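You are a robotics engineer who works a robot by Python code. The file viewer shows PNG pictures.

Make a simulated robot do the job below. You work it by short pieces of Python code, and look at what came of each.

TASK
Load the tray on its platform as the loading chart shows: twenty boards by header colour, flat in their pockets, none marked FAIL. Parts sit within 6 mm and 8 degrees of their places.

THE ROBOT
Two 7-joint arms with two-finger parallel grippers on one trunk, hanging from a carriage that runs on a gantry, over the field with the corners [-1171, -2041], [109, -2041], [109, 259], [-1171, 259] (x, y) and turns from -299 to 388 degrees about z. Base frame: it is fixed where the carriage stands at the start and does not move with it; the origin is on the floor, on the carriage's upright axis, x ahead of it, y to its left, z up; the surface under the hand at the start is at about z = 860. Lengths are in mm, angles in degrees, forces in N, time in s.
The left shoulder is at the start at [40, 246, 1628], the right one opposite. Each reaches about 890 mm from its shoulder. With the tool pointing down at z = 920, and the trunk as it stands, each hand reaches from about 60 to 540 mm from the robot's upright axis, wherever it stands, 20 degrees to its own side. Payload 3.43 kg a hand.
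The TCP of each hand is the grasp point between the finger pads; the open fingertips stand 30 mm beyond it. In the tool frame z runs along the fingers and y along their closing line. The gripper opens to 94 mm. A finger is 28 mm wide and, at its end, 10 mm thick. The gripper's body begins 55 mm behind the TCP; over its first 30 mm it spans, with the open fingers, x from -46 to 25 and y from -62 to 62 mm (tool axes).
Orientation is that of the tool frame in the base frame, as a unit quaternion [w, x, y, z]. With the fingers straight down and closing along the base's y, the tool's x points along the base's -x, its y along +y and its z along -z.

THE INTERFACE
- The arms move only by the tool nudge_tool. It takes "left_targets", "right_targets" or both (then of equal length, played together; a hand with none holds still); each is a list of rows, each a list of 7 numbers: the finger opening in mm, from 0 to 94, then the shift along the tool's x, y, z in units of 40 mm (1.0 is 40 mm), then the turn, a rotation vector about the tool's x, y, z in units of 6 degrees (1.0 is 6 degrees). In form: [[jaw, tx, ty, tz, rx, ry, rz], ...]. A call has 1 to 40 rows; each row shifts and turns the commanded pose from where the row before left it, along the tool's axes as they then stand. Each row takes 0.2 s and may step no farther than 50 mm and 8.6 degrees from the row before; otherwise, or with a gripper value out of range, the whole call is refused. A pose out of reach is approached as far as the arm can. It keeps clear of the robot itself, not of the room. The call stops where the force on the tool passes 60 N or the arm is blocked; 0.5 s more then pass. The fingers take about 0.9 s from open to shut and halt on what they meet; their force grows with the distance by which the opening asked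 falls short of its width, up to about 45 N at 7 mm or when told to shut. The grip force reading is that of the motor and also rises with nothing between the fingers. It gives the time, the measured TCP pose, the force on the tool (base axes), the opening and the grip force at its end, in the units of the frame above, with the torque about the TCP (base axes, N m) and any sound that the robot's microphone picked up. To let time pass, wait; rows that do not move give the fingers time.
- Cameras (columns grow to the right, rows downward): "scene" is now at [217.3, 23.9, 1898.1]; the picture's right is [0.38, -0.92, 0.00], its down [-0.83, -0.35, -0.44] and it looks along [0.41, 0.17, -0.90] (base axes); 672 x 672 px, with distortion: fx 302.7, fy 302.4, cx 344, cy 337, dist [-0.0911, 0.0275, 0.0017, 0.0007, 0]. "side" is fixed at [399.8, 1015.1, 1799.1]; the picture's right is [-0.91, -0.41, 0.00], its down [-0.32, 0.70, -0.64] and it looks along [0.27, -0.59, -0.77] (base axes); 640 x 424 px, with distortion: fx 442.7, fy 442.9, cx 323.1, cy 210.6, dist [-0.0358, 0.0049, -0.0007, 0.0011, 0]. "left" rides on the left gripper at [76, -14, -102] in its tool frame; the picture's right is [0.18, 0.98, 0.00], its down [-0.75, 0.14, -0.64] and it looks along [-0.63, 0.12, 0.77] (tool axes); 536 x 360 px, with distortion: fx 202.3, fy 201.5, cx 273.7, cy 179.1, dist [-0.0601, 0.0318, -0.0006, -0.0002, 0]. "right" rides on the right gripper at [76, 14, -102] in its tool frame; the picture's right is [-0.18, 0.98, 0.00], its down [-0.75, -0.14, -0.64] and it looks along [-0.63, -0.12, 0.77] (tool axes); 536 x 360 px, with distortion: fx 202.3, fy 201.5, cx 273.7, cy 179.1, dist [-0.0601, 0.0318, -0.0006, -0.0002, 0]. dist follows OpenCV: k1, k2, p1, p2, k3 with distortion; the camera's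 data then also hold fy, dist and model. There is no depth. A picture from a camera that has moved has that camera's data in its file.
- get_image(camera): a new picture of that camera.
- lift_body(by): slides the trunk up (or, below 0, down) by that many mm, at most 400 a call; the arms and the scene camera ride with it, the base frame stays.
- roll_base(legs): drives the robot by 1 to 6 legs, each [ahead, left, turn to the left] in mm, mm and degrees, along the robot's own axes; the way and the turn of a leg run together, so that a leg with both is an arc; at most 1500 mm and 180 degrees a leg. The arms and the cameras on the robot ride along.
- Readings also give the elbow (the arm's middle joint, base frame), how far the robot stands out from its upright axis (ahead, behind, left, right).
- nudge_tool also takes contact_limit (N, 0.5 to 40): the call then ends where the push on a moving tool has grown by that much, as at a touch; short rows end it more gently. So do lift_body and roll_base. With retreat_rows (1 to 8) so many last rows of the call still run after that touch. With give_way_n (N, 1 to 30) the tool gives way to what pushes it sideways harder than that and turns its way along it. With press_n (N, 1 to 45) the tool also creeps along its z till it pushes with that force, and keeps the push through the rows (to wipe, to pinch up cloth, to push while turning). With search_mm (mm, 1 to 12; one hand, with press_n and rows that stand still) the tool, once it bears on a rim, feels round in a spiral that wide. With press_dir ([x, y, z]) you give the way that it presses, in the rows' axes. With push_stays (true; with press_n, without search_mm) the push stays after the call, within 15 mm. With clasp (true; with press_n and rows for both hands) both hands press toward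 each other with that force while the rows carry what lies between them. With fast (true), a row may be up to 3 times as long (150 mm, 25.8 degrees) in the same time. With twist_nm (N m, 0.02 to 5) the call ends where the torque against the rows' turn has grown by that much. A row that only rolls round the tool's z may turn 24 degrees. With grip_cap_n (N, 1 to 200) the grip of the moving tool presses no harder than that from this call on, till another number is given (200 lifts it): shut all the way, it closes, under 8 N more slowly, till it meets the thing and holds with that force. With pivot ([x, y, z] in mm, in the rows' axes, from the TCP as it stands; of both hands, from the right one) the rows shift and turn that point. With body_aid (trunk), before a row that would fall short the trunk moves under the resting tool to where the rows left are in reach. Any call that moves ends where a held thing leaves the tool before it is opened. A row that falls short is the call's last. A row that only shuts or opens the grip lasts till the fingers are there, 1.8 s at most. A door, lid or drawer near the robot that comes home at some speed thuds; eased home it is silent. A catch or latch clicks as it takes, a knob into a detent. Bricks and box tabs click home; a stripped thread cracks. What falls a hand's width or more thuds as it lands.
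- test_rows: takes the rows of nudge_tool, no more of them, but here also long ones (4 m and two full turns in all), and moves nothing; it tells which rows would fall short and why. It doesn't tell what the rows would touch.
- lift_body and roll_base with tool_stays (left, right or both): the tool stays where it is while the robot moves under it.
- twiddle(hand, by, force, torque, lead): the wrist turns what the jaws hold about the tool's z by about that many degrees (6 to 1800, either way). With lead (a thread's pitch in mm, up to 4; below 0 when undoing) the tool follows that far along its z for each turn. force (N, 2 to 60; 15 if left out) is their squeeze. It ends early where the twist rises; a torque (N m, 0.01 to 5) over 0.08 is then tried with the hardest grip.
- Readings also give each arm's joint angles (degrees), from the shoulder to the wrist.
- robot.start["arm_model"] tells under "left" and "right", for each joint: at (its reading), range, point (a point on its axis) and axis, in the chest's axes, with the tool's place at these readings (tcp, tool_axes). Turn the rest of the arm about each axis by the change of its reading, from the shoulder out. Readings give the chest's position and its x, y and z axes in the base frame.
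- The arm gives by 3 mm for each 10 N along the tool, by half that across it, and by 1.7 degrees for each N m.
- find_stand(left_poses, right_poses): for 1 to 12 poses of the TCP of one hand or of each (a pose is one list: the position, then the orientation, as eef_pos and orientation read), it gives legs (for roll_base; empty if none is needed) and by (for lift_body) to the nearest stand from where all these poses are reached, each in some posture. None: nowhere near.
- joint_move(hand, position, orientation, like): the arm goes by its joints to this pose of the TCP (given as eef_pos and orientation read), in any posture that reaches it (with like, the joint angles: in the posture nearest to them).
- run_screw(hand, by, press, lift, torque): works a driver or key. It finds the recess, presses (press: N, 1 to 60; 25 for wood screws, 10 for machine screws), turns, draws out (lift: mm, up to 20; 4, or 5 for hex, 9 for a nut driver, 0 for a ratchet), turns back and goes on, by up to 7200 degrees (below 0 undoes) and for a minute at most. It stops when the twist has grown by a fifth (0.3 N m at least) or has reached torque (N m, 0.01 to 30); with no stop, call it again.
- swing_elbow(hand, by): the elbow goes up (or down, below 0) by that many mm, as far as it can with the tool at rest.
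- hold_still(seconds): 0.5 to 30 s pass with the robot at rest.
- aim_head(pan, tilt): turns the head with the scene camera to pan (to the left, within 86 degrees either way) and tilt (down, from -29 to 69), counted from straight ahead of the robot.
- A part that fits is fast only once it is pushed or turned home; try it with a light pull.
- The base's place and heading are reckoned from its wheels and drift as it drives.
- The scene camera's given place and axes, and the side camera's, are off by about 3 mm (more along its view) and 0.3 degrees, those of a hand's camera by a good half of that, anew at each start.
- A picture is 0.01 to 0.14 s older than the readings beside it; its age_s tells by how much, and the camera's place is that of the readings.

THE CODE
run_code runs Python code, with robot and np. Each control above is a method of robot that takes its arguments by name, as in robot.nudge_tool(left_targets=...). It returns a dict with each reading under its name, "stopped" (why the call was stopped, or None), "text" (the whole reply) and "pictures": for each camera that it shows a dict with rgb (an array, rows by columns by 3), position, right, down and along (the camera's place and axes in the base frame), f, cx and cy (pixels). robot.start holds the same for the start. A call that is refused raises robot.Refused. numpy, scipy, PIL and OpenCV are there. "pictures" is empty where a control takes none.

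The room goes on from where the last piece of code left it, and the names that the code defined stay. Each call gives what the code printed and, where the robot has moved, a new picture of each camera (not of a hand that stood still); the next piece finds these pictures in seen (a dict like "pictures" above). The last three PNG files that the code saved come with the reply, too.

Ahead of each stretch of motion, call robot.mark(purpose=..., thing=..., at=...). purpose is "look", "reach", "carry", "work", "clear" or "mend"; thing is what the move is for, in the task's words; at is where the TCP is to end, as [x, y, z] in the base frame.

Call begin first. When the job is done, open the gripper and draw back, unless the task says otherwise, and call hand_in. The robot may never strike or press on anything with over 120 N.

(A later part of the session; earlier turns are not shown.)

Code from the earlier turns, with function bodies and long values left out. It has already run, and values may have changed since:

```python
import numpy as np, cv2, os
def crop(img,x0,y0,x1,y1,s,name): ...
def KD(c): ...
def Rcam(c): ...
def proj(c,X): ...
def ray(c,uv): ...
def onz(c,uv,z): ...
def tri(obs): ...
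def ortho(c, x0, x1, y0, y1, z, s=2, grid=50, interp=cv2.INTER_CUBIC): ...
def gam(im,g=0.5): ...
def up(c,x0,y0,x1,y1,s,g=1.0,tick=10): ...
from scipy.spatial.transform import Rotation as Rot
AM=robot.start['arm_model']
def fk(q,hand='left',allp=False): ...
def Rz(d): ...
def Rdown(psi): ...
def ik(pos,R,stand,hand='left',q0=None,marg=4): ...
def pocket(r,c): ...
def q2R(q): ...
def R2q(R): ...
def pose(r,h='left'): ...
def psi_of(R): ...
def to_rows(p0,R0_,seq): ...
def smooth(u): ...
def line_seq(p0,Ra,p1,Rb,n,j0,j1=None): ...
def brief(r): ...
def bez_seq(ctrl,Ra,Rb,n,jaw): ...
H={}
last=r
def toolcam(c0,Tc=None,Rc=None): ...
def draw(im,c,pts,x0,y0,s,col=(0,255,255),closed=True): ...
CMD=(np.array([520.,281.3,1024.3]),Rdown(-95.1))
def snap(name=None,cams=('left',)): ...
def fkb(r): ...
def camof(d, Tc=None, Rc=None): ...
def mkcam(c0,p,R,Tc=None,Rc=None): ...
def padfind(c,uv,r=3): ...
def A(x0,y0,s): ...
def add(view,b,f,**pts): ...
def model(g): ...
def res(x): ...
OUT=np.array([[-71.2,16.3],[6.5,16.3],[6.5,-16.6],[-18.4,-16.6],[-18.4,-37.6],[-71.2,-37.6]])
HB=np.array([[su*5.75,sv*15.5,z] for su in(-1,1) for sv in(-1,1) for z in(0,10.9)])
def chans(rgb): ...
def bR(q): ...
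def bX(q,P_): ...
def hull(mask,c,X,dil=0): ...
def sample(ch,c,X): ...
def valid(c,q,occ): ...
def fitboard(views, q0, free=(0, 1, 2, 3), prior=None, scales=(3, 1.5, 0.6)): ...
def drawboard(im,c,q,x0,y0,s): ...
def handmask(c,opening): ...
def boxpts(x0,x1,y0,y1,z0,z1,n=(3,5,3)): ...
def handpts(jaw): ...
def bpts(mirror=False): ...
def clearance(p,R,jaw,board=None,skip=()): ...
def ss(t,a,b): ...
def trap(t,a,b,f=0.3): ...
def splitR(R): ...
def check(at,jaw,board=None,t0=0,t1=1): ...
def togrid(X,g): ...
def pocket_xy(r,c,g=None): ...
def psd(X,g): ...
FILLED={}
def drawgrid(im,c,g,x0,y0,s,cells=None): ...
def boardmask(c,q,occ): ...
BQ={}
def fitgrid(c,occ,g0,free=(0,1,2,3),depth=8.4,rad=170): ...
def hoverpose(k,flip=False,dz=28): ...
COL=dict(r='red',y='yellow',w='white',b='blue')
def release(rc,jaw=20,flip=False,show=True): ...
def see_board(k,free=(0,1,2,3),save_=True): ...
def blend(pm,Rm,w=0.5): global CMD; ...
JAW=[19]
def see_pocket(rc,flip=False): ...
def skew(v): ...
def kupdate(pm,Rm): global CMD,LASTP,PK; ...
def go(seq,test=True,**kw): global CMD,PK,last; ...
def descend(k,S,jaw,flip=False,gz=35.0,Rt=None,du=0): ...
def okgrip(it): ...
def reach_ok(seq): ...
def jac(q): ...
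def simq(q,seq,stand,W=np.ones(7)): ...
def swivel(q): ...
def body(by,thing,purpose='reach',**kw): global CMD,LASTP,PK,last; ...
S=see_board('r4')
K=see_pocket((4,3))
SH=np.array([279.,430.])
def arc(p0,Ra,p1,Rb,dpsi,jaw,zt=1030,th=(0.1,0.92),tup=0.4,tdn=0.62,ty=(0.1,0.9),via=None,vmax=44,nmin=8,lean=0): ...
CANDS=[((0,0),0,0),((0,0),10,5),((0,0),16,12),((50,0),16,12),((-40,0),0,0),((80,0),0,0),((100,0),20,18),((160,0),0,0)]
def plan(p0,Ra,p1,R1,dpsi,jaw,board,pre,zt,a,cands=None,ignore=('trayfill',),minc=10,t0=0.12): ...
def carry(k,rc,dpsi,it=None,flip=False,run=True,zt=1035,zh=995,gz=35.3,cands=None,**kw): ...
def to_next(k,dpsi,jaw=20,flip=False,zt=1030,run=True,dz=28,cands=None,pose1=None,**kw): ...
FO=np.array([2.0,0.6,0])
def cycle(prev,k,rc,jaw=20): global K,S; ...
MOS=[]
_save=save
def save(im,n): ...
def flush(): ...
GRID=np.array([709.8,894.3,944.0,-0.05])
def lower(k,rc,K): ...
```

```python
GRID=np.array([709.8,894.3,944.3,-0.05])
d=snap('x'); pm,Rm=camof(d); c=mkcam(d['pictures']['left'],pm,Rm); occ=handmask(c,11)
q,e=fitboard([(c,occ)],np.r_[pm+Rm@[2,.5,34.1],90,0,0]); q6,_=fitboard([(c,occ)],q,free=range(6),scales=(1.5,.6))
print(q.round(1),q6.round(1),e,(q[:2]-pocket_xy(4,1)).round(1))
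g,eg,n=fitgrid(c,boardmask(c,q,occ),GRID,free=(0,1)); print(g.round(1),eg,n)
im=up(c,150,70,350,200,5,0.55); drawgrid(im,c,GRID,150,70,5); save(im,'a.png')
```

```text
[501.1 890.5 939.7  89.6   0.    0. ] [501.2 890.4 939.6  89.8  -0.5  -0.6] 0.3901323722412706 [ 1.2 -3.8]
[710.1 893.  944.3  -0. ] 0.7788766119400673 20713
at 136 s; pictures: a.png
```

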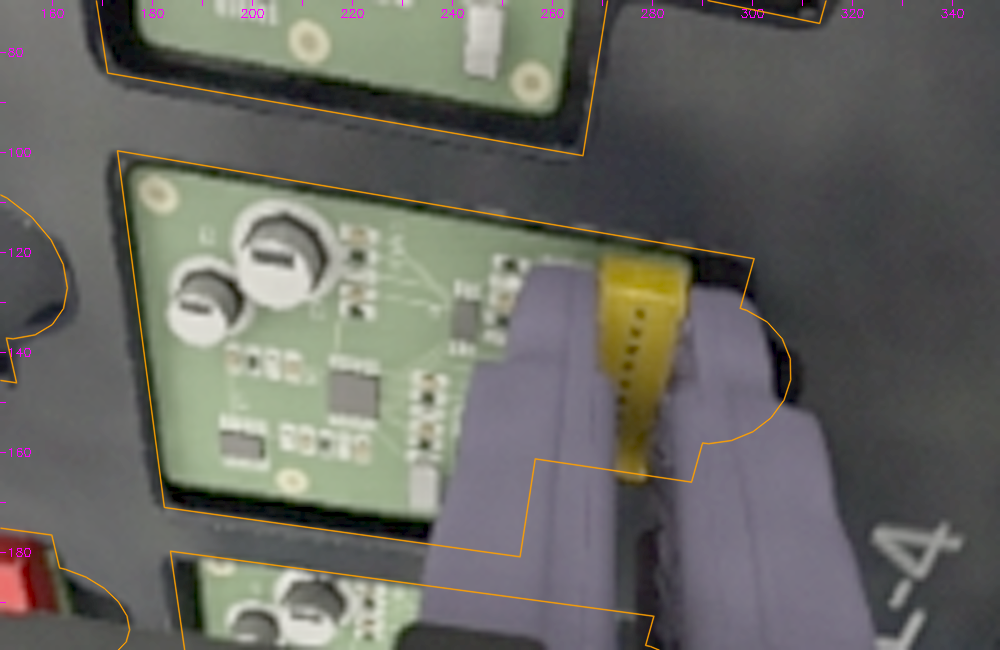

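```python
def safegrid(c,occ):
    g,eg,n=fitgrid(c,occ,GRID,free=(0,1))
    g[:2]=GRID[:2]+np.clip(0.5*(g[:2]-GRID[:2]),-0.8,0.8); return g,eg,n
def see_pocket(rc,flip=False):
    d=snap('hov%d%d'%rc); pm,Rm=camof(d); c=mkcam(d['pictures']['left'],pm,Rm); occ=handmask(c,last['left_opening'])
    q0=np.r_[pm+Rm@[2,0.5,35],psi_of(Rm)+90+(180 if flip else 0),0,0]
    q,e=fitboard([(c,occ)],q0); q6,e6=fitboard([(c,occ)],q,free=range(6),scales=(1.5,0.6))
    g,eg,n=safegrid(c,boardmask(c,q,occ))
    print('HELD in tool',(Rm.T@(q[:3]-pm)).round(1),'yaw %.1f'%((q[3]-90+180)%360-180),'tilt',q6[4:].round(1),'fit',round(e,2),round(e6,2),'| grid',g.round(1),round(eg,2),n,'| off',(q[:2]-pocket_xy(*rc,g)).round(1))
    im=up(c,60,0,500,230,3,0.6); drawgrid(im,c,g,60,0,3); drawboard(im,c,q,60,0,3); save(im,'pk.png')
    return dict(q=q,q6=q6,e=e,g=g,eg=eg,n=n,pm=pm,Rm=Rm)
def release(rc,jaw=20,flip=False,show=True):
    robot.mark(purpose='clear',thing='board in row %d column %d'%rc,at=[float(v) for v in CMD[0]])
    r=go([(jaw,CMD[0].copy(),CMD[1].copy())],test=False)
    d=snap('rel%d%d'%rc); pm,Rm=camof(d); c=mkcam(d['pictures']['left'],pm,Rm); occ=handmask(c,r['left_opening'])
    q0=np.r_[pm+Rm@[2,0.5,36.5],psi_of(Rm)+90+(180 if flip else 0),0,0]
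    q,e=fitboard([(c,occ)],q0); q6,e6=fitboard([(c,occ)],q,free=range(6),scales=(1.5,0.6))
    FILLED[rc]=1
    print('RELEASED',rc,'off',(q[:2]-pocket_xy(*rc)).round(1),'yaw %.1f'%((q[3]-90+180)%360-180),'z %.1f'%q[2],'tilt',q6[4:].round(1),'fit',round(e,2))
    if show: save(up(c,130,60,420,215,4,0.6),'rel.png')
    assert q[2]<940 and np.abs(q6[4:]).max()<2.5,'not flat?'
def fetch(k,rc,jaw=20):
    global K,S
    dpsi=(BQ[k][3]-90+180)%360-180
    to_next(k,dpsi,jaw=jaw); S=see_board(k)
    it=descend(k,S,jaw); okgrip(it)
    carry(k,rc,-dpsi,it); K=see_pocket(rc)
def cycle(prev,k,rc,jaw=20):
    lower(prev[0],prev[1],K); release(prev[1],jaw); fetch(k,rc,jaw)
try:
    robot.mark(purpose='carry',thing='board with yellow header, row 4 column 1',at=[float(v) for v in CMD[0]+[-0.5,2.8,0.2]])
    go([(0,CMD[0]+[-0.5,2.8,0.2],CMD[1])])
    release((4,1),20); fetch('y4',(2,2))
    cycle(('y4',(2,2)),'y3',(3,4),jaw=19)
finally: flush()
```

```text
t 136.6 err [1.5 0.2 0.1] [ 0.  -0.1 -0.4] p [503.1 894.  975.2] F [0.5, -0.2, -0.7] open 11.0 gf 22.2 q [0, 25, 97, 61, 37, -85, -98] elz 1221.2 cz 1513.8
  t 137.5 err [ 1.2 -0.  -0. ] [-0.1 -0.1  0.2] p [503.1 893.8 975.1] F [-0.6, -0.3, -1.1] open 20.2 gf 0.0 q [0, 25, 97, 61, 37, -85, -98] elz 1221.2 cz 1513.9
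RELEASED (4, 1) off [ 2.1 -0.5] yaw 0.0 z 938.2 tilt [ 0.4 -0.6] fit 0.39
PATH 27 (0, 0) 0 {'wallR': (20, 0.6), 'trayfill': (14, 0.12), 'mat': (20, 1.0)}
  t 140.2 err [-93.9 499.5  85.6] [ -0.1   0.3 -54. ] p [ 545.1  673.1 1026.1] F [-0.1, -0.5, 0.2] open 20.2 gf 0.0 q [-15, 7, 52, 102, 65, -108, -52] elz 1185.8 cz 1513.6
  !! ["left hand out of reach, approached as far as the arm can: row 11 (row 11: the arm would meet the robot's body; short by 34.0 mm and 3.0 degrees)"]
Traceback (most recent call last):
  File "code46", line 26, in fetch
    to_next(k,dpsi,jaw=jaw); S=see_board(k)
                               ~~~~~~~~~^^^
  File "code32", line 25, in see_board
    q,e=fitboard([(c,handmask(c,last['left_opening']))],BQ[k],free=free)
        ~~~~~~~~^^^^^^^^^^^^^^^^^^^^^^^^^^^^^^^^^^^^^^^^^^^^^^^^^^^^^^^^
  File "code23", line 61, in fitboard
    s=least_squares(f,q[free],jac=jac,loss='soft_l1',f_scale=0.6,max_nfev=14,xtol=1e-6,ftol=1e-4); q[free]=s.x
  File "code23", line 58, in f
    return np.concatenate(out)
           ~~~~~~~~~~~~~~^^^^^
ValueError: need at least one array to concatenate
at 140 s; pictures: scene, left, side, m.png
```

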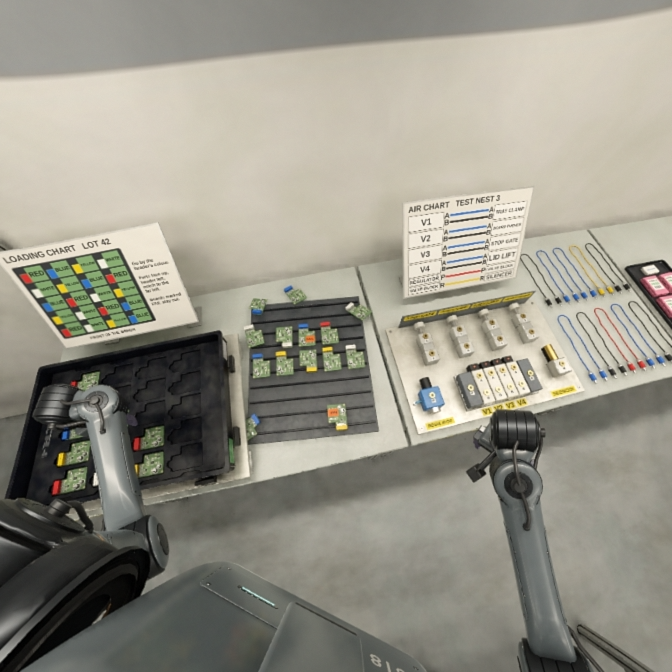

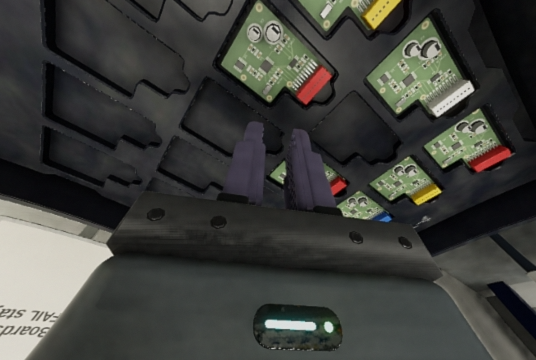

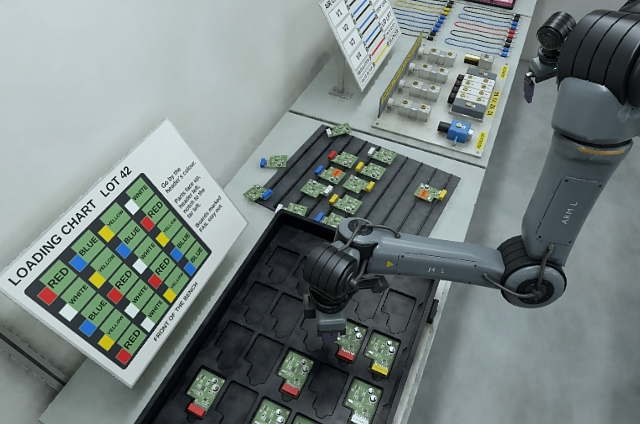

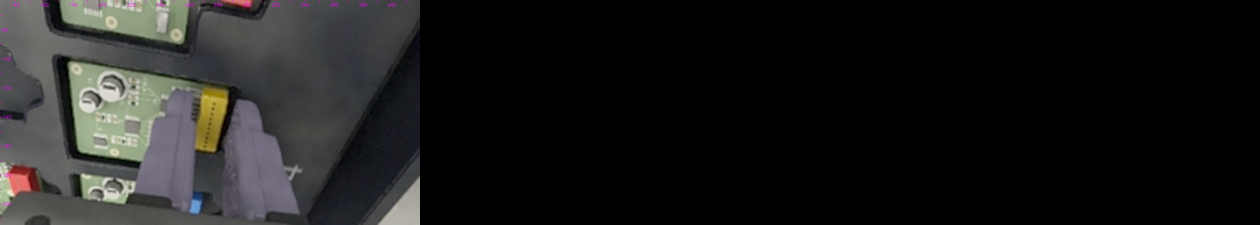

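```python
print(last['text'][-700:])
d=snap('x'); pm,Rm=camof(d); print(pm,psi_of(Rm),Rm[:,2])
print(robot.test_rows(left_targets=[[20,0,0,0,0,0,0]])['text'])
print(swivel(last['left_joint angles']))
```

```text
eet the robot's body; short by 34.0 mm and 3.0 degrees)
right_eef_pos: [270.3, -207.9, 1086.6]
right_orientation: [-0.025, 0.456, 0.873, -0.172]
right_ft_force: [-0.2, -0.7, -0.3]
right_torque: [0.0, 0.01, 0.0]
right_opening: 94.1
right_grip_force: 0.1
right_joint angles: [2.3, 23.5, -23.0, 112.7, 10.3, -113.9, 32.5]
right_elbow: [-41.9, -97.1, 1198.8]
left joints allow a turn about the tool's z of: [200.0, 0.0]
trunk travel left (down, up): [-667.0, 114.0]
robot x, y, heading: [106.4, 253.4, -35.0]
stands out: [450.0, 104.0, 651.0, 445.0]
chest position: [103.0, 252.0, 1513.6]
chest axes: [[0.8177, -0.5756, 0.0001], [0.5756, 0.8177, 0.0], [-0.0001, 0.0001, 1.0]]
head pan, tilt: [22.6, 63.9]
[ 544.98270402  672.45742621 1026.7797796 ] 28.060139060917614 [-0.00407087  0.00010236 -0.99999171]
every row is in reach
20.519109926267706
at 140 s; pictures: scene, side
```

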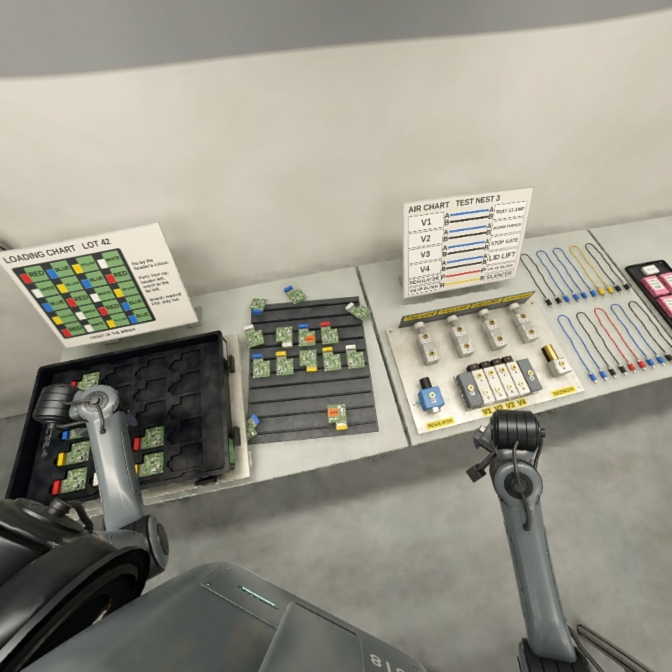

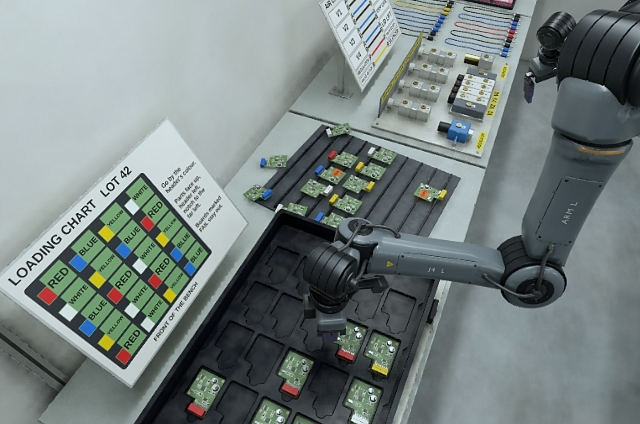

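```python
def segd(x,a,b):
    t=np.clip((x-a)@(b-a)/((b-a)@(b-a)),0,1); return np.linalg.norm(x-a-t*(b-a))
def camgap(q):
    a,b,J,Ps=jac(q); x=a+b@[82,-14,-110]
    return min(segd(x,Ps[3],Ps[4]),segd(x,Ps[4],Ps[5])),np.linalg.norm(x-Ps[4])
for nm,q_ in [('ok',(4.4,-101,-19.9)),('ok',(-4.8,-112.5,-42)),('no',(-4.8,-112.5,-32)),('ok',(18.5,-102.4,-33)),('no',(18.5,-102.4,-23)),('ok',(65,-108,-52)),('no',(65,-108,-42)),('?',(0,-90,0)),('?',(0,-95,0)),('?',(0,-100,0))]:
    print(nm,q_,np.round(camgap([0,0,0,100,*q_])))
CMD=(pm,Rdown(psi_of(Rm))); PK=np.diag([1.5**2]*3+[np.radians(0.3)**2]*3); LASTP=CMD[0].copy()
ST=(104,252,-35.14,1514)
p1,R1=hoverpose('y4')
for lean in (0,10,16):
    seq,at=arc(*CMD,p1,R1,54,20,zt=1030,th=(0.0,0.92),tup=0.28,tdn=0.6,ty=(0.1,0.9),vmax=47,lean=lean)
    o=simq(last['left_joint angles'],seq,ST)
    print(lean,[int(camgap(q_)[1]) for q_,_ in o],o[-1][0].round(),reach_ok(seq)[1][:120])
```

```text
ok (4.4, -101, -19.9) [66. 67.]
ok (-4.8, -112.5, -42) [67. 67.]
no (-4.8, -112.5, -32) [57. 59.]
ok (18.5, -102.4, -33) [69. 71.]
no (18.5, -102.4, -23) [64. 66.]
ok (65, -108, -52) [65. 80.]
no (65, -108, -42) [59. 72.]
? (0, -90, 0) [81. 81.]
? (0, -95, 0) [75. 75.]
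? (0, -100, 0) [67. 68.]
0 [79, 77, 71, 64, 57, 55, 59, 67, 77, 86, 95, 102, 108, 115, 123, 127, 129] [ 17. -10.   2.  68.  62. -79.  56.] left hand would fall short: row 1, 2, 3, 4, 5, 6, 7, 8, 9, 10, 11, 12 (row 1: the arm would meet the robot's body; short
10 [79, 77, 75, 73, 73, 74, 73, 75, 79, 86, 92, 97, 104, 112, 120, 125, 127] [ 19. -12.   6.  66.  66. -75.  50.] left hand would fall short: row 1, 2, 3 (row 1: the arm would meet the robot's body; short by 5.0 mm and 0.0 degrees; an
16 [79, 77, 77, 80, 88, 98, 99, 99, 101, 104, 108, 113, 119, 124, 128, 131, 132] [ 27. -22.  29.  64.  73. -57.  28.] left hand would fall short: row 1, 2, 7 (row 1: the arm would meet the robot's body; short by 5.0 mm and 0.0 degrees; an
at 140 s; pictures: scene, side
```

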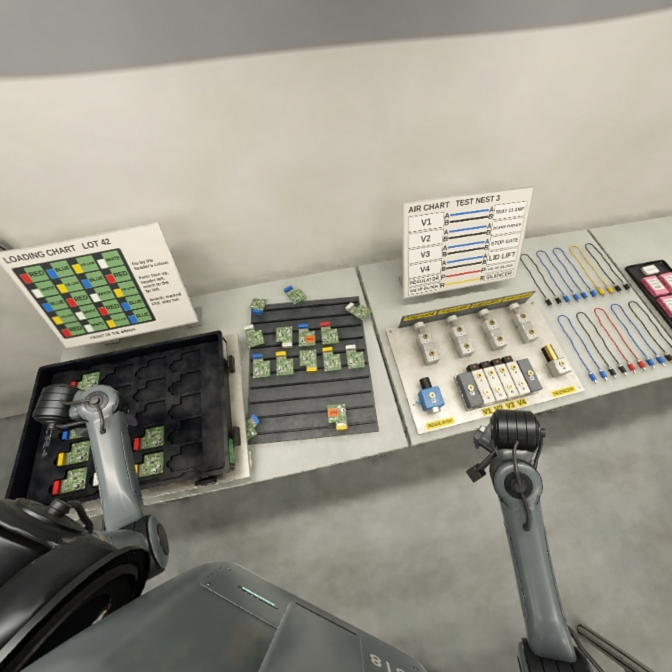

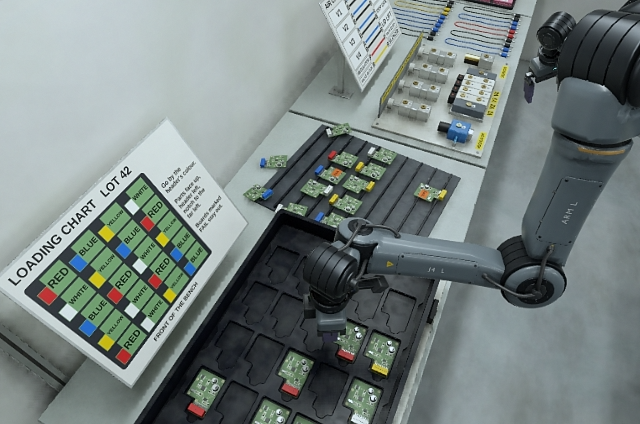

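```python
def arc(p0,Ra,p1,Rb,dpsi,jaw,zt=1030,th=(0.1,0.92),tup=0.4,tdn=0.62,ty=(0.1,0.9),via=None,vmax=44,nmin=8,lean=0,tl=(0.08,0.36,0.62,0.92)):
    psa,ta=splitR(Ra); psb,tb=splitR(Rb)
    dpsi=dpsi+((psb-psa-dpsi+180)%360-180)
    p1=np.array(p1,float)
    def at(t):
        s=float(trap(t,*th)); y=float(trap(t,*ty,f=0.2))
        xy=p0[:2]*(1-s)+p1[:2]*s
        if via is not None: xy=xy+4*s*(1-s)*np.array(via)
        z=p0[2]+(zt-p0[2])*ss(t,0,tup)+(p1[2]-zt)*ss(t,tdn,1)
        R=Rdown(psa+dpsi*y)@Rot.from_rotvec(ta*(1-y)+tb*y).as_matrix()
        if lean:
            w=ss(t,tl[0],tl[1])*(1-ss(t,tl[2],tl[3])); d=xy-SH; d/=np.linalg.norm(d)
            R=Rot.from_rotvec(np.radians(lean)*w*np.array([d[1],-d[0],0])).as_matrix()@R
        return np.r_[xy,z],R
    for n in range(nmin,38):
        Ps=[at(k/n) for k in range(n+1)]
        if max(np.linalg.norm(a[0]-b[0]) for a,b in zip(Ps,Ps[1:]))<=vmax and max(np.degrees(Rot.from_matrix(a[1].T@b[1]).magnitude()) for a,b in zip(Ps,Ps[1:]))<=8.4: break
    return [(jaw,p,R) for p,R in Ps[1:]],at
import warnings; warnings.filterwarnings('ignore')
RG=np.array(AM['left']['range'])
def simcheck(seq):
    st=(*ST[:3],last['chest position'][2]); o=simq(last['left_joint angles'],seq,st); Q=np.array([q_ for q_,_ in o])
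    g=np.array([camgap(q_)[0] for q_ in Q]); mj=np.minimum(Q-RG[:,0],RG[:,1]-Q).min(0)
    return g,mj,Q
CANDS=[((0,0),0,0),((0,0),7,3),((0,0),12,8),((50,0),7,3),((50,0),12,8),((100,0),0,0),((100,0),12,8),((0,0),17,14),((160,0),0,0),((160,0),12,8)]
def plan(p0,Ra,p1,R1,dpsi,jaw,board,pre,zt,a,cands=None,ignore=('trayfill',),minc=10,t0=0.12):
    g0=camgap(last['left_joint angles'])[0]; log=[]
    for via,lean,dzt in (cands or CANDS):
        seq,at=arc(p0,Ra,p1,R1,dpsi,jaw,zt=zt+(dzt if board is not None else 0),via=via,lean=lean,**a); seq=pre+seq
        g,mj,Q=simcheck(seq)
        if g.min()<min(70,g0-0.3) or mj.min()<1.5: log.append((via,lean,'gap',int(g.min()),mj.round().tolist())); continue
        ck=check(at,max(jaw,11),board,t0,1)
        if not all(v[0]>=minc for kk,v in ck.items() if kk not in ignore) or ck.get('trayfill',(9,))[0]<2: log.append((via,lean,'close',ck)); continue
        ok,t=reach_ok(seq)
        if ok: print('PATH',len(seq),via,lean,'gap',int(g.min()),'end',Q[-1].round().astype(int).tolist(),ck); return seq
        log.append((via,lean,t[28:150]))
    for l in log: print('  ',l)
    raise RuntimeError('no path')
_go=go
def go(seq,test=True,**kw):
    global CMD,PK,LASTP
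    r=_go(seq,test,**kw)
    if 'out of reach' in r['text']:
        CMD=pose(r); PK=np.diag([1.5**2]*3+[np.radians(0.3)**2]*3); LASTP=CMD[0].copy(); raise RuntimeError('fell short')
    return r
try:
    to_next('y4',54,jaw=20,th=(0.02,0.92),tdn=0.6,ty=(0.15,0.9),tl=(-0.05,0.22,0.5,0.9)); S=see_board('y4')
    it=descend('y4',S,20); okgrip(it)
    carry('y4',(2,2),-82,it); K=see_pocket((2,2))
    cycle(('y4',(2,2)),'y3',(3,4),jaw=19)
finally: flush()
```

```text
PATH 18 (0, 0) 7 gap 67 end [18, -11, 4, 67, 64, -77, 53] {'wallR': (17, 0.46), 'mat': (20, 1.0)}
  t 144.0 err [-0.8 -0.8  1. ] [ 0.   0.  -0.2] p [638.2 172.8 941.5] F [-0.8, 0.1, 0.1] open 20.2 gf 0.1 q [16, -8, 1, 69, 59, -80, 60] elz 1199.9 cz 1513.7
SEEN y4 [637.43 170.12 877.47 172.05   0.     0.  ] moved [-0.7 -1.6  0.5 -0.   0.   0. ] fit 0.32
  t 145.3 err [-1.2  1.9  2.8] [ 0.  -0.  -0.2] p [636.9 173.8 914.3] F [0.0, 0.8, -0.3] open 20.2 gf 0.1 q [16, -11, 6, 65, 51, -74, 64] elz 1201.8 cz 1513.7
DOWN y4 in tool [ 3.3 -0.4 36.9] fit 0.39
PATH 24 (0, 0) 12 gap 76 end [4, 20, 76, 70, 14, -91, -56] {'plat': (29, 1.0), 'wallR': (24, 0.48), 'trayfill': (6, 1.0), 'mat': (23, 0.12)}
  t 151.1 err [-0.8 -0.1  0.6] [0.  0.  0.3] p [641.  787.5 995.6] F [-0.7, 1.0, -0.5] open 11.1 gf 22.5 q [4, 20, 77, 71, 12, -91, -54] elz 1206.5 cz 1513.7
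HELD in tool [ 2.6  0.6 34.9] yaw 0.4 tilt [-0.8 -0.5] fit 0.39 0.39 | grid [710.1 894.4 944.3  -0. ] 0.75 34808 | off [-2.  -0.3]
  t 152.8 err [-0.7  0.7  0.9] [-0.1 -0.   0.3] p [641.5 788.5 974.6] F [0.1, 1.3, 0.8] open 11.1 gf 22.0 q [5, 21, 77, 66, 11, -88, -54] elz 1210.1 cz 1513.7
  t 153.6 err [-0.1  0.5  0.7] [-0.1 -0.   0.3] p [641.7 788.5 974.7] F [0.3, 0.1, -0.2] open 19.0 gf 0.1 q [5, 21, 77, 66, 11, -88, -54] elz 1210.1 cz 1513.7
RELEASED (2, 2) off [ 1.2 -0.5] yaw -0.4 z 937.1 tilt [1.  0.3] fit 0.48
PATH 19 (0, 0) 0 gap 94 end [13, 4, 15, 72, -11, -85, -65] {'wallR': (20, 0.61), 'trayfill': (13, 0.12), 'mat': (20, 1.0)}
  t 157.9 err [ 0.1  1.1 -0.9] [ 0.2 -0.   0.1] p [713.1 264.6 939.6] F [0.1, 0.1, 0.9] open 19.0 gf 0.1 q [13, 5, 15, 71, -14, -85, -63] elz 1191.9 cz 1513.7
SEEN y3 [713.32 265.5  876.49  -6.66   0.     0.  ] moved [-0.5  0.  -0.5 -0.4  0.   0. ] fit 0.3
  t 159.4 err [ 0.6 -1.   0.2] [ 0.2 -0.   0. ] p [712.7 262.3 912.4] F [-0.1, 0.4, -0.8] open 19.0 gf 0.0 q [14, 6, 13, 65, -13, -80, -63] elz 1195.1 cz 1513.7
DOWN y3 in tool [ 2.   0.5 34.5] fit 0.38
PATH 19 (0, 0) 0 gap 71 end [-8, -8, 56, 107, 16, -97, -36] {'plat': (29, 0.99), 'wallR': (19, 0.49), 'trayfill': (6, 0.99), 'mat': (21, 0.12)}
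  t 164.1 err [0.2 0.4 0.8] [ 0.1 -0.3  0. ] p [571.9 576.1 995.8] F [-0.1, -0.2, 0.9] open 11.1 gf 22.5 q [-8, -8, 55, 107, 18, -96, -38] elz 1176.7 cz 1514.3
HELD in tool [ 2.6  0.6 34. ] yaw 0.2 tilt [-0.3 -1.1] fit 0.4 0.4 | grid [709.9 894.5 944.3  -0. ] 0.69 28709 | off [-0.9  0.3]
at 164 s; pictures: scene, left, side, m.png
```

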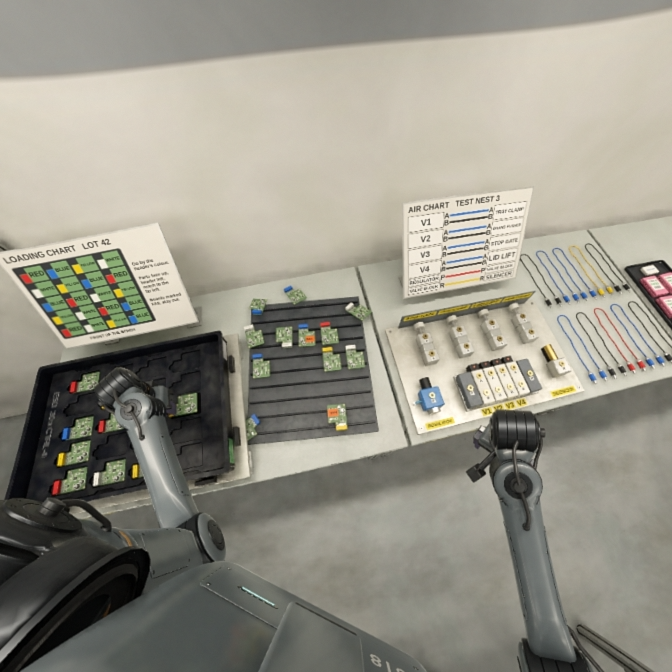

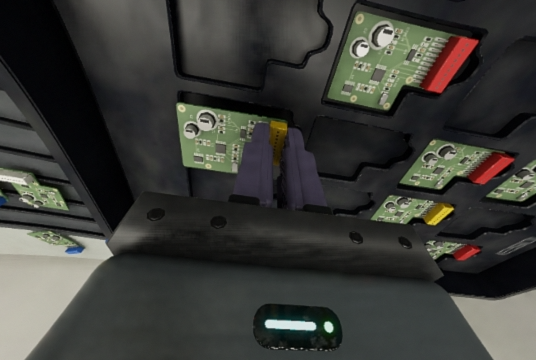

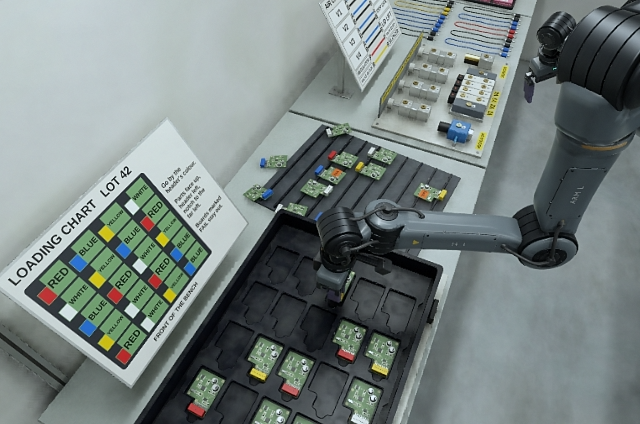

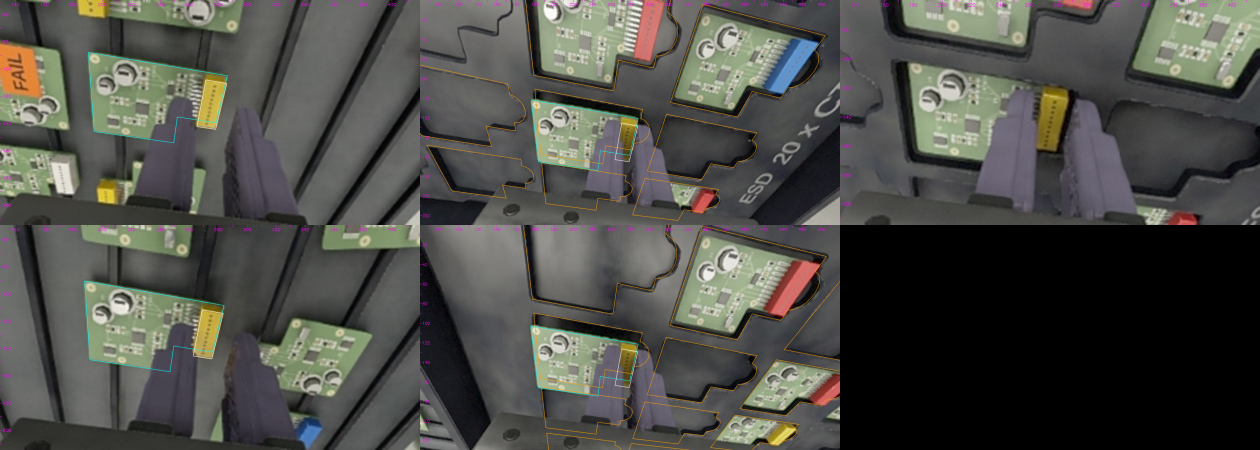

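```python
try:
    cycle(('y3',(3,4)),'w3',(4,2))
    cycle(('w3',(4,2)),'y5',(1,3))
finally: flush()
```

```text
t 166.1 err [-0.6  0.8 -0.1] [ 0.1 -0.2  0.3] p [571.1 576.5 973.2] F [0.3, -0.3, -0.3] open 11.1 gf 22.1 q [-7, -8, 56, 104, 18, -93, -39] elz 1178.1 cz 1514.2
  STOP stopped in row 6 (left hand): the force on the tool changed by as much as was asked; the commanded pose now lies on the row's line, as far along as the tool got
  t 166.9 err [-0.5  0.8  0. ] [ 0.1 -0.2 -0.3] p [571.1 576.6 973.2] F [-0.8, 0.0, -0.2] open 19.9 gf 0.1 q [-7, -8, 56, 104, 18, -93, -40] elz 1178.1 cz 1514.3
RELEASED (3, 4) off [ 1.1 -0.3] yaw -0.8 z 936.1 tilt [ 0.7 -0. ] fit 0.45
PATH 16 (0, 0) 7 gap 71 end [27, -2, 16, 55, 45, -77, 60] {'wallR': (17, 0.46), 'trayfill': (12, 0.12), 'mat': (20, 1.0)}
  t 170.5 err [ 0.7 -1.   1.6] [-0.2  0.   0.1] p [742.3 236.9 942.1] F [1.3, 0.1, -0.6] open 19.9 gf 0.1 q [27, -2, 16, 55, 44, -77, 61] elz 1222.1 cz 1514.3
SEEN w3 [739.4  234.02 876.99 172.86   0.     0.  ] moved [-1.3 -2.  -0.   0.2  0.   0. ] fit 0.34
  t 171.9 err [0.8 0.1 0.7] [-0.2  0.  -0.1] p [740.7 236.5 912.3] F [-0.5, -0.6, -0.5] open 19.9 gf 0.0 q [28, -3, 21, 49, 39, -71, 63] elz 1229.7 cz 1514.3
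DOWN w3 in tool [ 1.8  0.4 34.3] fit 0.43
PATH 23 (0, 0) 7 gap 70 end [-1, 5, 90, 91, 14, -96, -68] {'plat': (29, 1.0), 'wallR': (20, 0.45), 'trayfill': (6, 1.0), 'mat': (22, 0.12)}
  t 175.1 err [ 197.2 -455.6   44. ] [-5.2 -4.7 63.3] p [ 699.   332.2 1039. ] F [0.6, 0.6, 0.7] open 0.0 gf 0.2 q [4, 8, 8, 96, 50, -98, 41] elz 1179.4 cz 1515.0
  STOP stopped in row 10 (left hand): the held thing left the tool; the commanded pose is now the measured one
HELD in tool [12.8 -0.4 18.9] yaw 53.2 tilt [-6.1 14.3] fit 1.17 1.15 | grid [709.8 894.3 944.3  -0. ] nan 0 | off [ 195.3 -468.8]
Traceback (most recent call last):
  File "code50", line 4, in <module>
    cycle(('w3',(4,2)),'y5',(1,3))
    ~~~~~^^^^^^^^^^^^^^^^^^^^^^^^^
  File "code46", line 30, in cycle
    lower(prev[0],prev[1],K); release(prev[1],jaw); fetch(k,rc,jaw)
    ~~~~~^^^^^^^^^^^^^^^^^^^
  File "code44", line 4, in lower
    assert K['e']<0.66 and K['eg']<0.95 and np.abs(g[:3]-GRID[:3]).max()<4,'bad fit'
           ^^^^^^^^^^^^^^^^^^^^^^^^^^^^^^^^^^^^^^^^^^^^^^^^^^^^^^^^^^^^^^^
AssertionError: bad fit
at 175 s; pictures: scene, left, side, m.png
```

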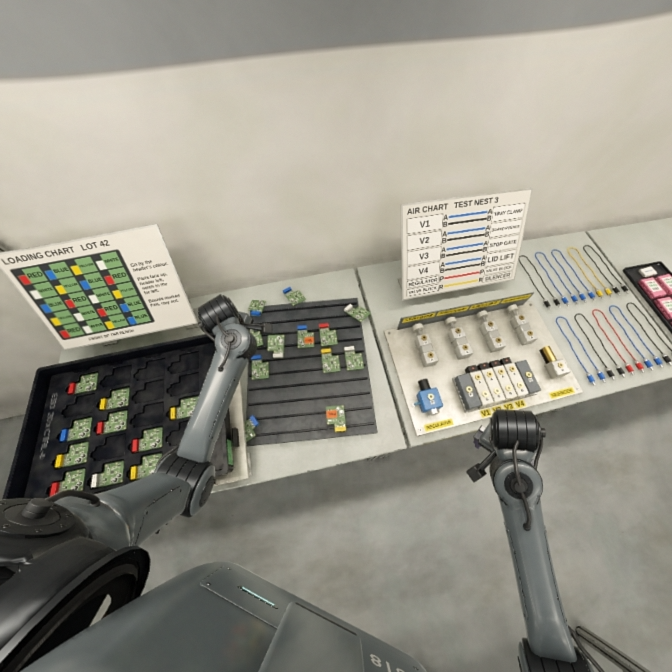

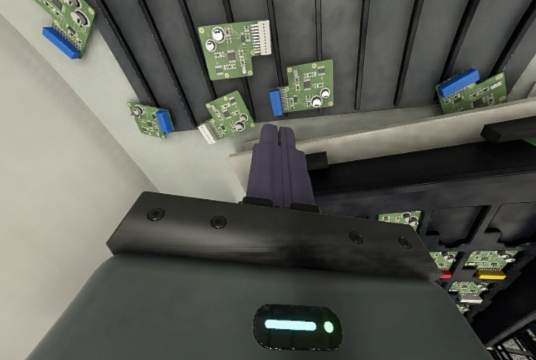

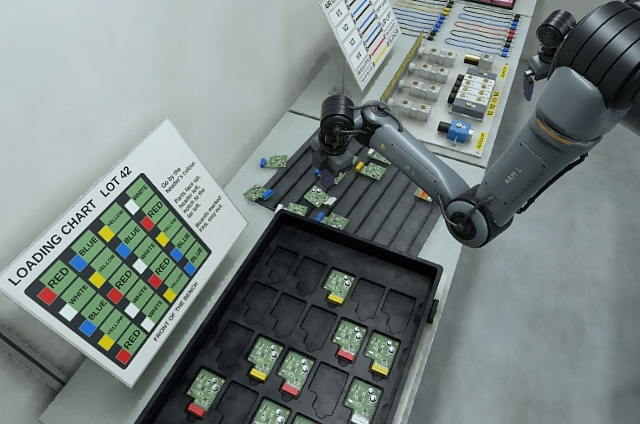

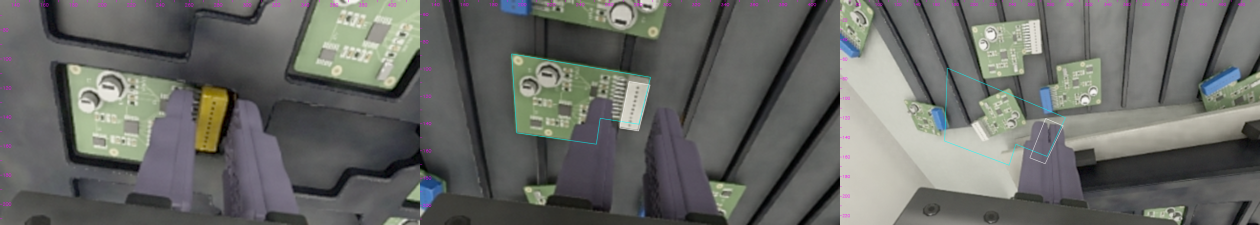

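```python
print(last['text'])
d=snap('drop',cams=('left','scene')); pm,Rm=camof(d); c=mkcam(d['pictures']['left'],pm,Rm)
save(np.hstack([ortho(c,640,960,140,400,877,2.2,grid=20),ortho(d['pictures']['scene'],640,960,140,400,877,2.2,grid=20)]),'a.png')
save(np.hstack([up(H[k]['pictures']['left'],235,105,325,185,7,0.7) for k in('w3_down','y4_down')]),'b.png')
```

```text
clock: 175.1
left_eef_pos: [699.0, 332.2, 1039.0]
left_orientation: [0.039, -0.524, 0.849, -0.043]
left_ft_force: [0.6, 0.6, 0.7]
left_torque: [-0.04, -0.04, 0.0]
left_opening: 0.0
left_grip_force: 0.2
left_joint angles: [4.4, 8.1, 7.9, 96.2, 49.8, -97.9, 41.1]
left_elbow: [352.5, 437.4, 1179.4]
right_eef_pos: [270.5, -209.0, 1086.5]
right_orientation: [-0.025, 0.455, 0.873, -0.171]
right_ft_force: [0.1, 0.6, -0.3]
right_torque: [0.05, 0.0, -0.01]
right_opening: 94.1
right_grip_force: 0.0
right_joint angles: [2.3, 23.5, -22.9, 112.6, 10.3, -113.8, 32.5]
right_elbow: [-42.0, -98.1, 1199.5]
left joints allow a turn about the tool's z of: [300.0, -150.0]
trunk travel left (down, up): [-667.0, 114.0]
robot x, y, heading: [106.6, 253.1, -35.0]
stands out: [484.0, 94.0, 457.0, 445.0]
chest position: [103.6, 250.9, 1515.0]
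chest axes: [[0.8177, -0.5757, 0.0007], [0.5757, 0.8177, -0.0001], [-0.0005, 0.0005, 1.0]]
head pan, tilt: [22.6, 63.9]
stopped in row 10 (left hand): the held thing left the tool; the commanded pose is now the measured one
at 175 s; pictures: a.png, b.png
```

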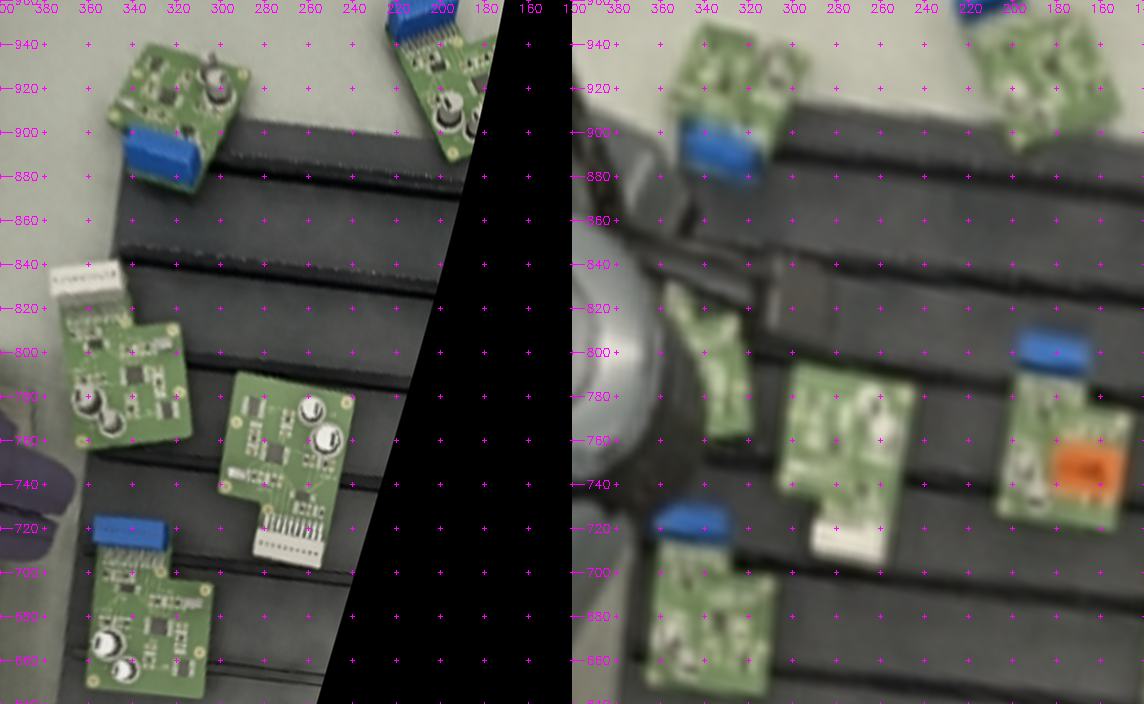

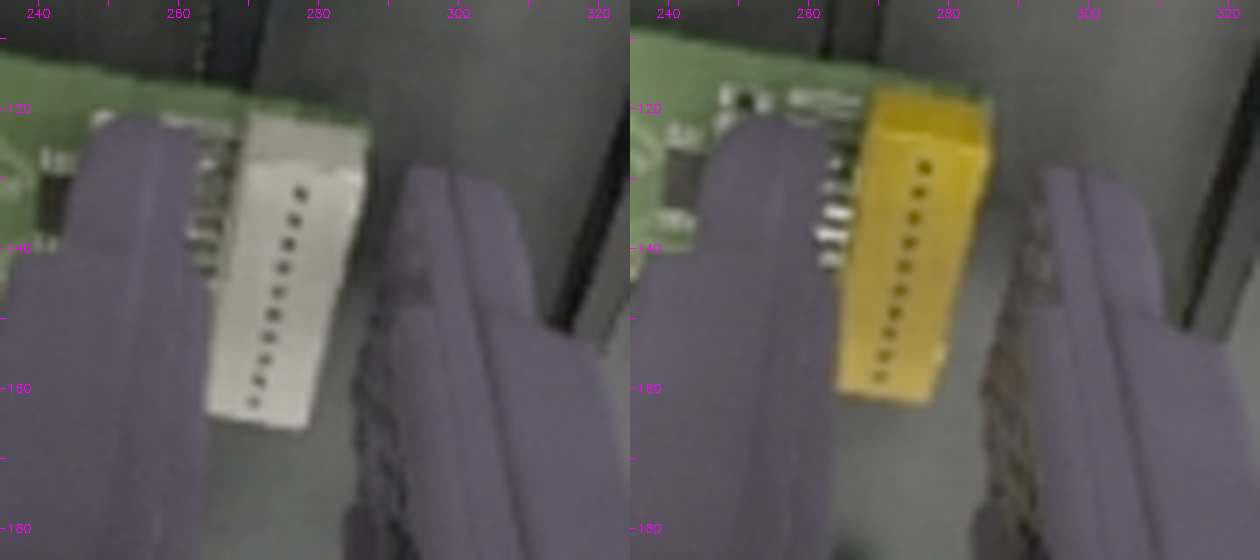

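```python
occ=handmask(c,0)
q,e=fitboard([(c,occ)],[711,269,877,170,0,0],free=range(6)); print(q.round(1),e)
for k in('w4','b2'):
    q2,e2=fitboard([(c,occ)],BQ[k],free=range(6)); print(k,q2.round(1),(q2-BQ[k]).round(1),round(e2,2))
BQ['w3']=np.r_[q[:2],877,q[3],0,0]
GZ=33.6; CAP=36
def grip(k,it=None,gz=GZ,flip=False):
    p0,Ra=CMD; seq=[]
    if it is not None and (it[2]-gz>1.3 or it[2]-gz<-2.2):
        p0=p0+Ra@[0,0,it[2]-gz]; seq=[(JAW[0],p0.copy(),Ra)]
    r=go(seq+[(0,p0.copy(),Ra)],test=False,grip_cap_n=CAP)
    d=snap(k+'_grip'); pm,Rm=camof(d); c=mkcam(d['pictures']['left'],pm,Rm)
    q,e=fitboard([(c,handmask(c,r['left_opening']))],np.r_[pm+Rm@[2,.5,gz],psi_of(Rm)+90,0,0]); it=Rm.T@(q[:3]-pm)
    print('GRIP in tool',it.round(1),'fit',round(e,2))
    assert 9.5<r['left_opening']<12 and r['left_grip_force']>20 and it[2]<36,'bad grip'
    return it
def carry(k,rc,dpsi,flip=False,run=True,zt=1033,zh=994,cands=None,closing=False,**kw):
    R1=Rdown(180 if flip else 0); p1=np.r_[pocket_xy(*rc),zh]-R1@FO
    p0,Ra=CMD
    a=dict(th=(0.1,0.95),tup=0.34,tdn=0.7,ty=(0.1,0.9),vmax=47); a.update(kw)
    seq=plan(p0,Ra,p1,R1,dpsi,0,flip,[],zt,a,cands,ignore=('trayfill','mat'))
    if not run: return
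    robot.mark(purpose='carry',thing='board with %s header, row %d column %d'%(COL[k[0]],*rc),at=[float(p1[0]),float(p1[1]),974.])
    r=go(seq,test=False)
    assert r['stopped'] is None
    return r
def okgrip(it): assert abs(it[0]-2)<3.5 and abs(it[1]-.5)<2.5 and 30.5<it[2]<39,'grip off'
def take(k,rc,dpsi,jaw):
    global K,S
    S=see_board(k)
    it=descend(k,S,jaw,gz=GZ); okgrip(it); grip(k,it)
    carry(k,rc,-dpsi); K=see_pocket(rc)
def fetch(k,rc,jaw=20):
    dpsi=(BQ[k][3]-90+180)%360-180
    to_next(k,dpsi,jaw=jaw); take(k,rc,dpsi,jaw)
try:
    p1,R1=hoverpose('w3')
    robot.mark(purpose='mend',thing='board with white header that slipped',at=[float(v) for v in p1])
    go(line_seq(*CMD,p1,R1,7,20))
    take('w3',(4,2),80,20)
finally: flush()
```

```text
[712.8 268.7 865.8 169.2  14.2  -2.7] 0.32701575775303365
w4 [828.2 357.7 876.6   6.5  -0.4  -1.3] [-6.9 -3.2 -0.4  0.  -0.4 -1.3] 0.34
b2 [716.9 338.7 875.2  -5.3  -0.1  -0.6] [-5.9 -2.9 -1.8 -0.1 -0.1 -0.6] 0.32
  t 177.0 err [-1.1  0.4 -0.7] [ 0.4 -0.3  0. ] p [712.7 271.  939.8] F [-0.2, 1.0, -0.3] open 20.2 gf 0.0 q [19, -2, 15, 66, 49, -80, 52] elz 1202.0 cz 1514.7
SEEN w3 [715.41 261.19 885.31 171.12   0.     0.  ] moved [ 2.6 -7.5  8.3  1.9  0.   0. ] fit 0.52
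  t 178.4 err [-1.2  1.5  0.5] [-0.2  0.  -0. ] p [715.2 264.6 919.3] F [0.1, 0.3, 0.0] open 20.2 gf 0.1 q [22, -4, 20, 60, 46, -75, 54] elz 1210.0 cz 1514.7
DOWN w3 in tool [ 4.1  1.4 33.6] fit 0.6
  t 179.6 err [-1.   1.   0.1] [-0.3  0.  -0. ] p [715.1 264.5 919.1] F [0.0, 0.9, 0.2] open 0.0 gf 24.0 q [22, -4, 20, 60, 46, -75, 54] elz 1210.0 cz 1514.7
GRIP in tool [ 4.1  0.3 34.8] fit 0.64
Traceback (most recent call last):
  File "code52", line 41, in <module>
    take('w3',(4,2),80,20)
    ~~~~^^^^^^^^^^^^^^^^^^
  File "code52", line 32, in take
    it=descend(k,S,jaw,gz=GZ); okgrip(it); grip(k,it)
                                           ~~~~^^^^^^
  File "code52", line 16, in grip
    assert 9.5<r['left_opening']<12 and r['left_grip_force']>20 and it[2]<36,'bad grip'
           ^^^^^^^^^^^^^^^^^^^^^^^^^^^^^^^^^^^^^^^^^^^^^^^^^^^^^^^^^^^^^^^^^
AssertionError: bad grip
at 180 s; pictures: scene, left, side, m.png
```

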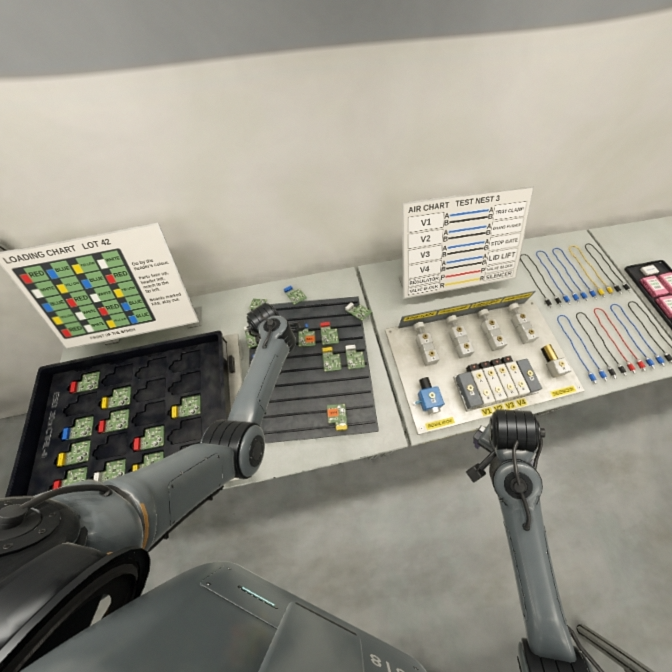

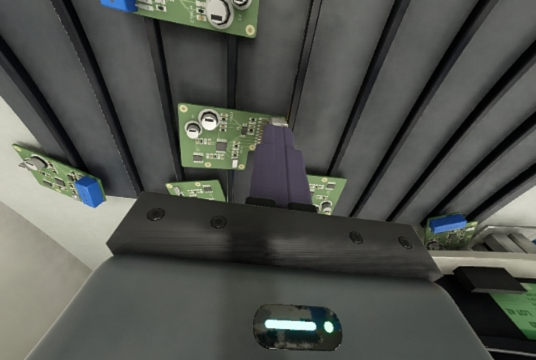

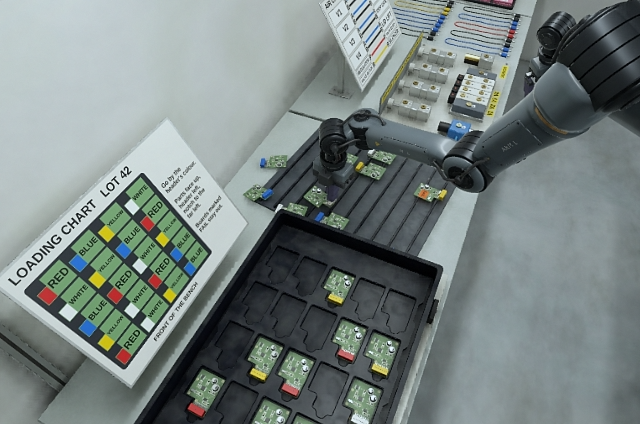

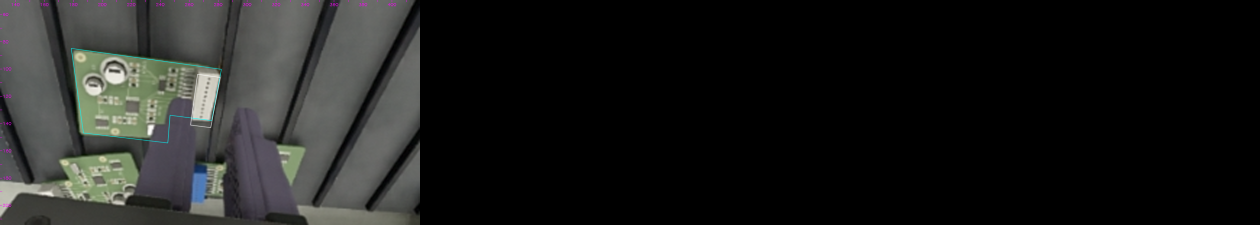

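```python
def view(name):
    d=H[name]; c=mkcam(d['pictures']['left'],*camof(d)); return c,handmask(c,d['left_opening'])
V=[view(k) for k in('w3_hover','w3_down','w3_grip')]
q0=[713,266,866,169.2,14,-2]
for v in V:
    q,e=fitboard([v],q0,free=range(6)); print(q.round(1),round(e,2))
qw,e=fitboard(V,q0,free=range(6)); print(qw.round(1),e)
print('corners',bX(qw,np.c_[OUT,np.zeros(6)]).round(1)); print('header top',bX(qw,HB[1::2]).round(1))
c=V[0][0]
im=up(c,165,50,345,200,4,0.55); drawboard(im,c,qw,165,50,4)
o=gam(ortho(c,670,820,200,330,875.4,4,grid=10),0.55)
save(np.hstack([im,o]),'a.png')
```

```text
[717.2 264.9 872.  168.8  11.3  -0.9] 0.42
[715.5 265.  871.3 168.8  11.6  -0.9] 0.46
[715.7 264.5 871.7 169.   11.3  -1. ] 0.5
[716.4 265.2 870.7 169.   11.4  -1.7] 0.5265557932135948
corners [[781.8 235.5 884.3]
 [707.1 250.4 868.9]
 [713.3 282.7 869.9]
 [737.3 277.9 874.8]
 [741.3 298.5 875.4]
 [792.  288.4 885.9]]
header top [[722.7 279.4 882.9]
 [716.8 248.9 882. ]
 [711.7 281.6 880.7]
 [705.8 251.2 879.8]]
at 180 s; pictures: a.png
```

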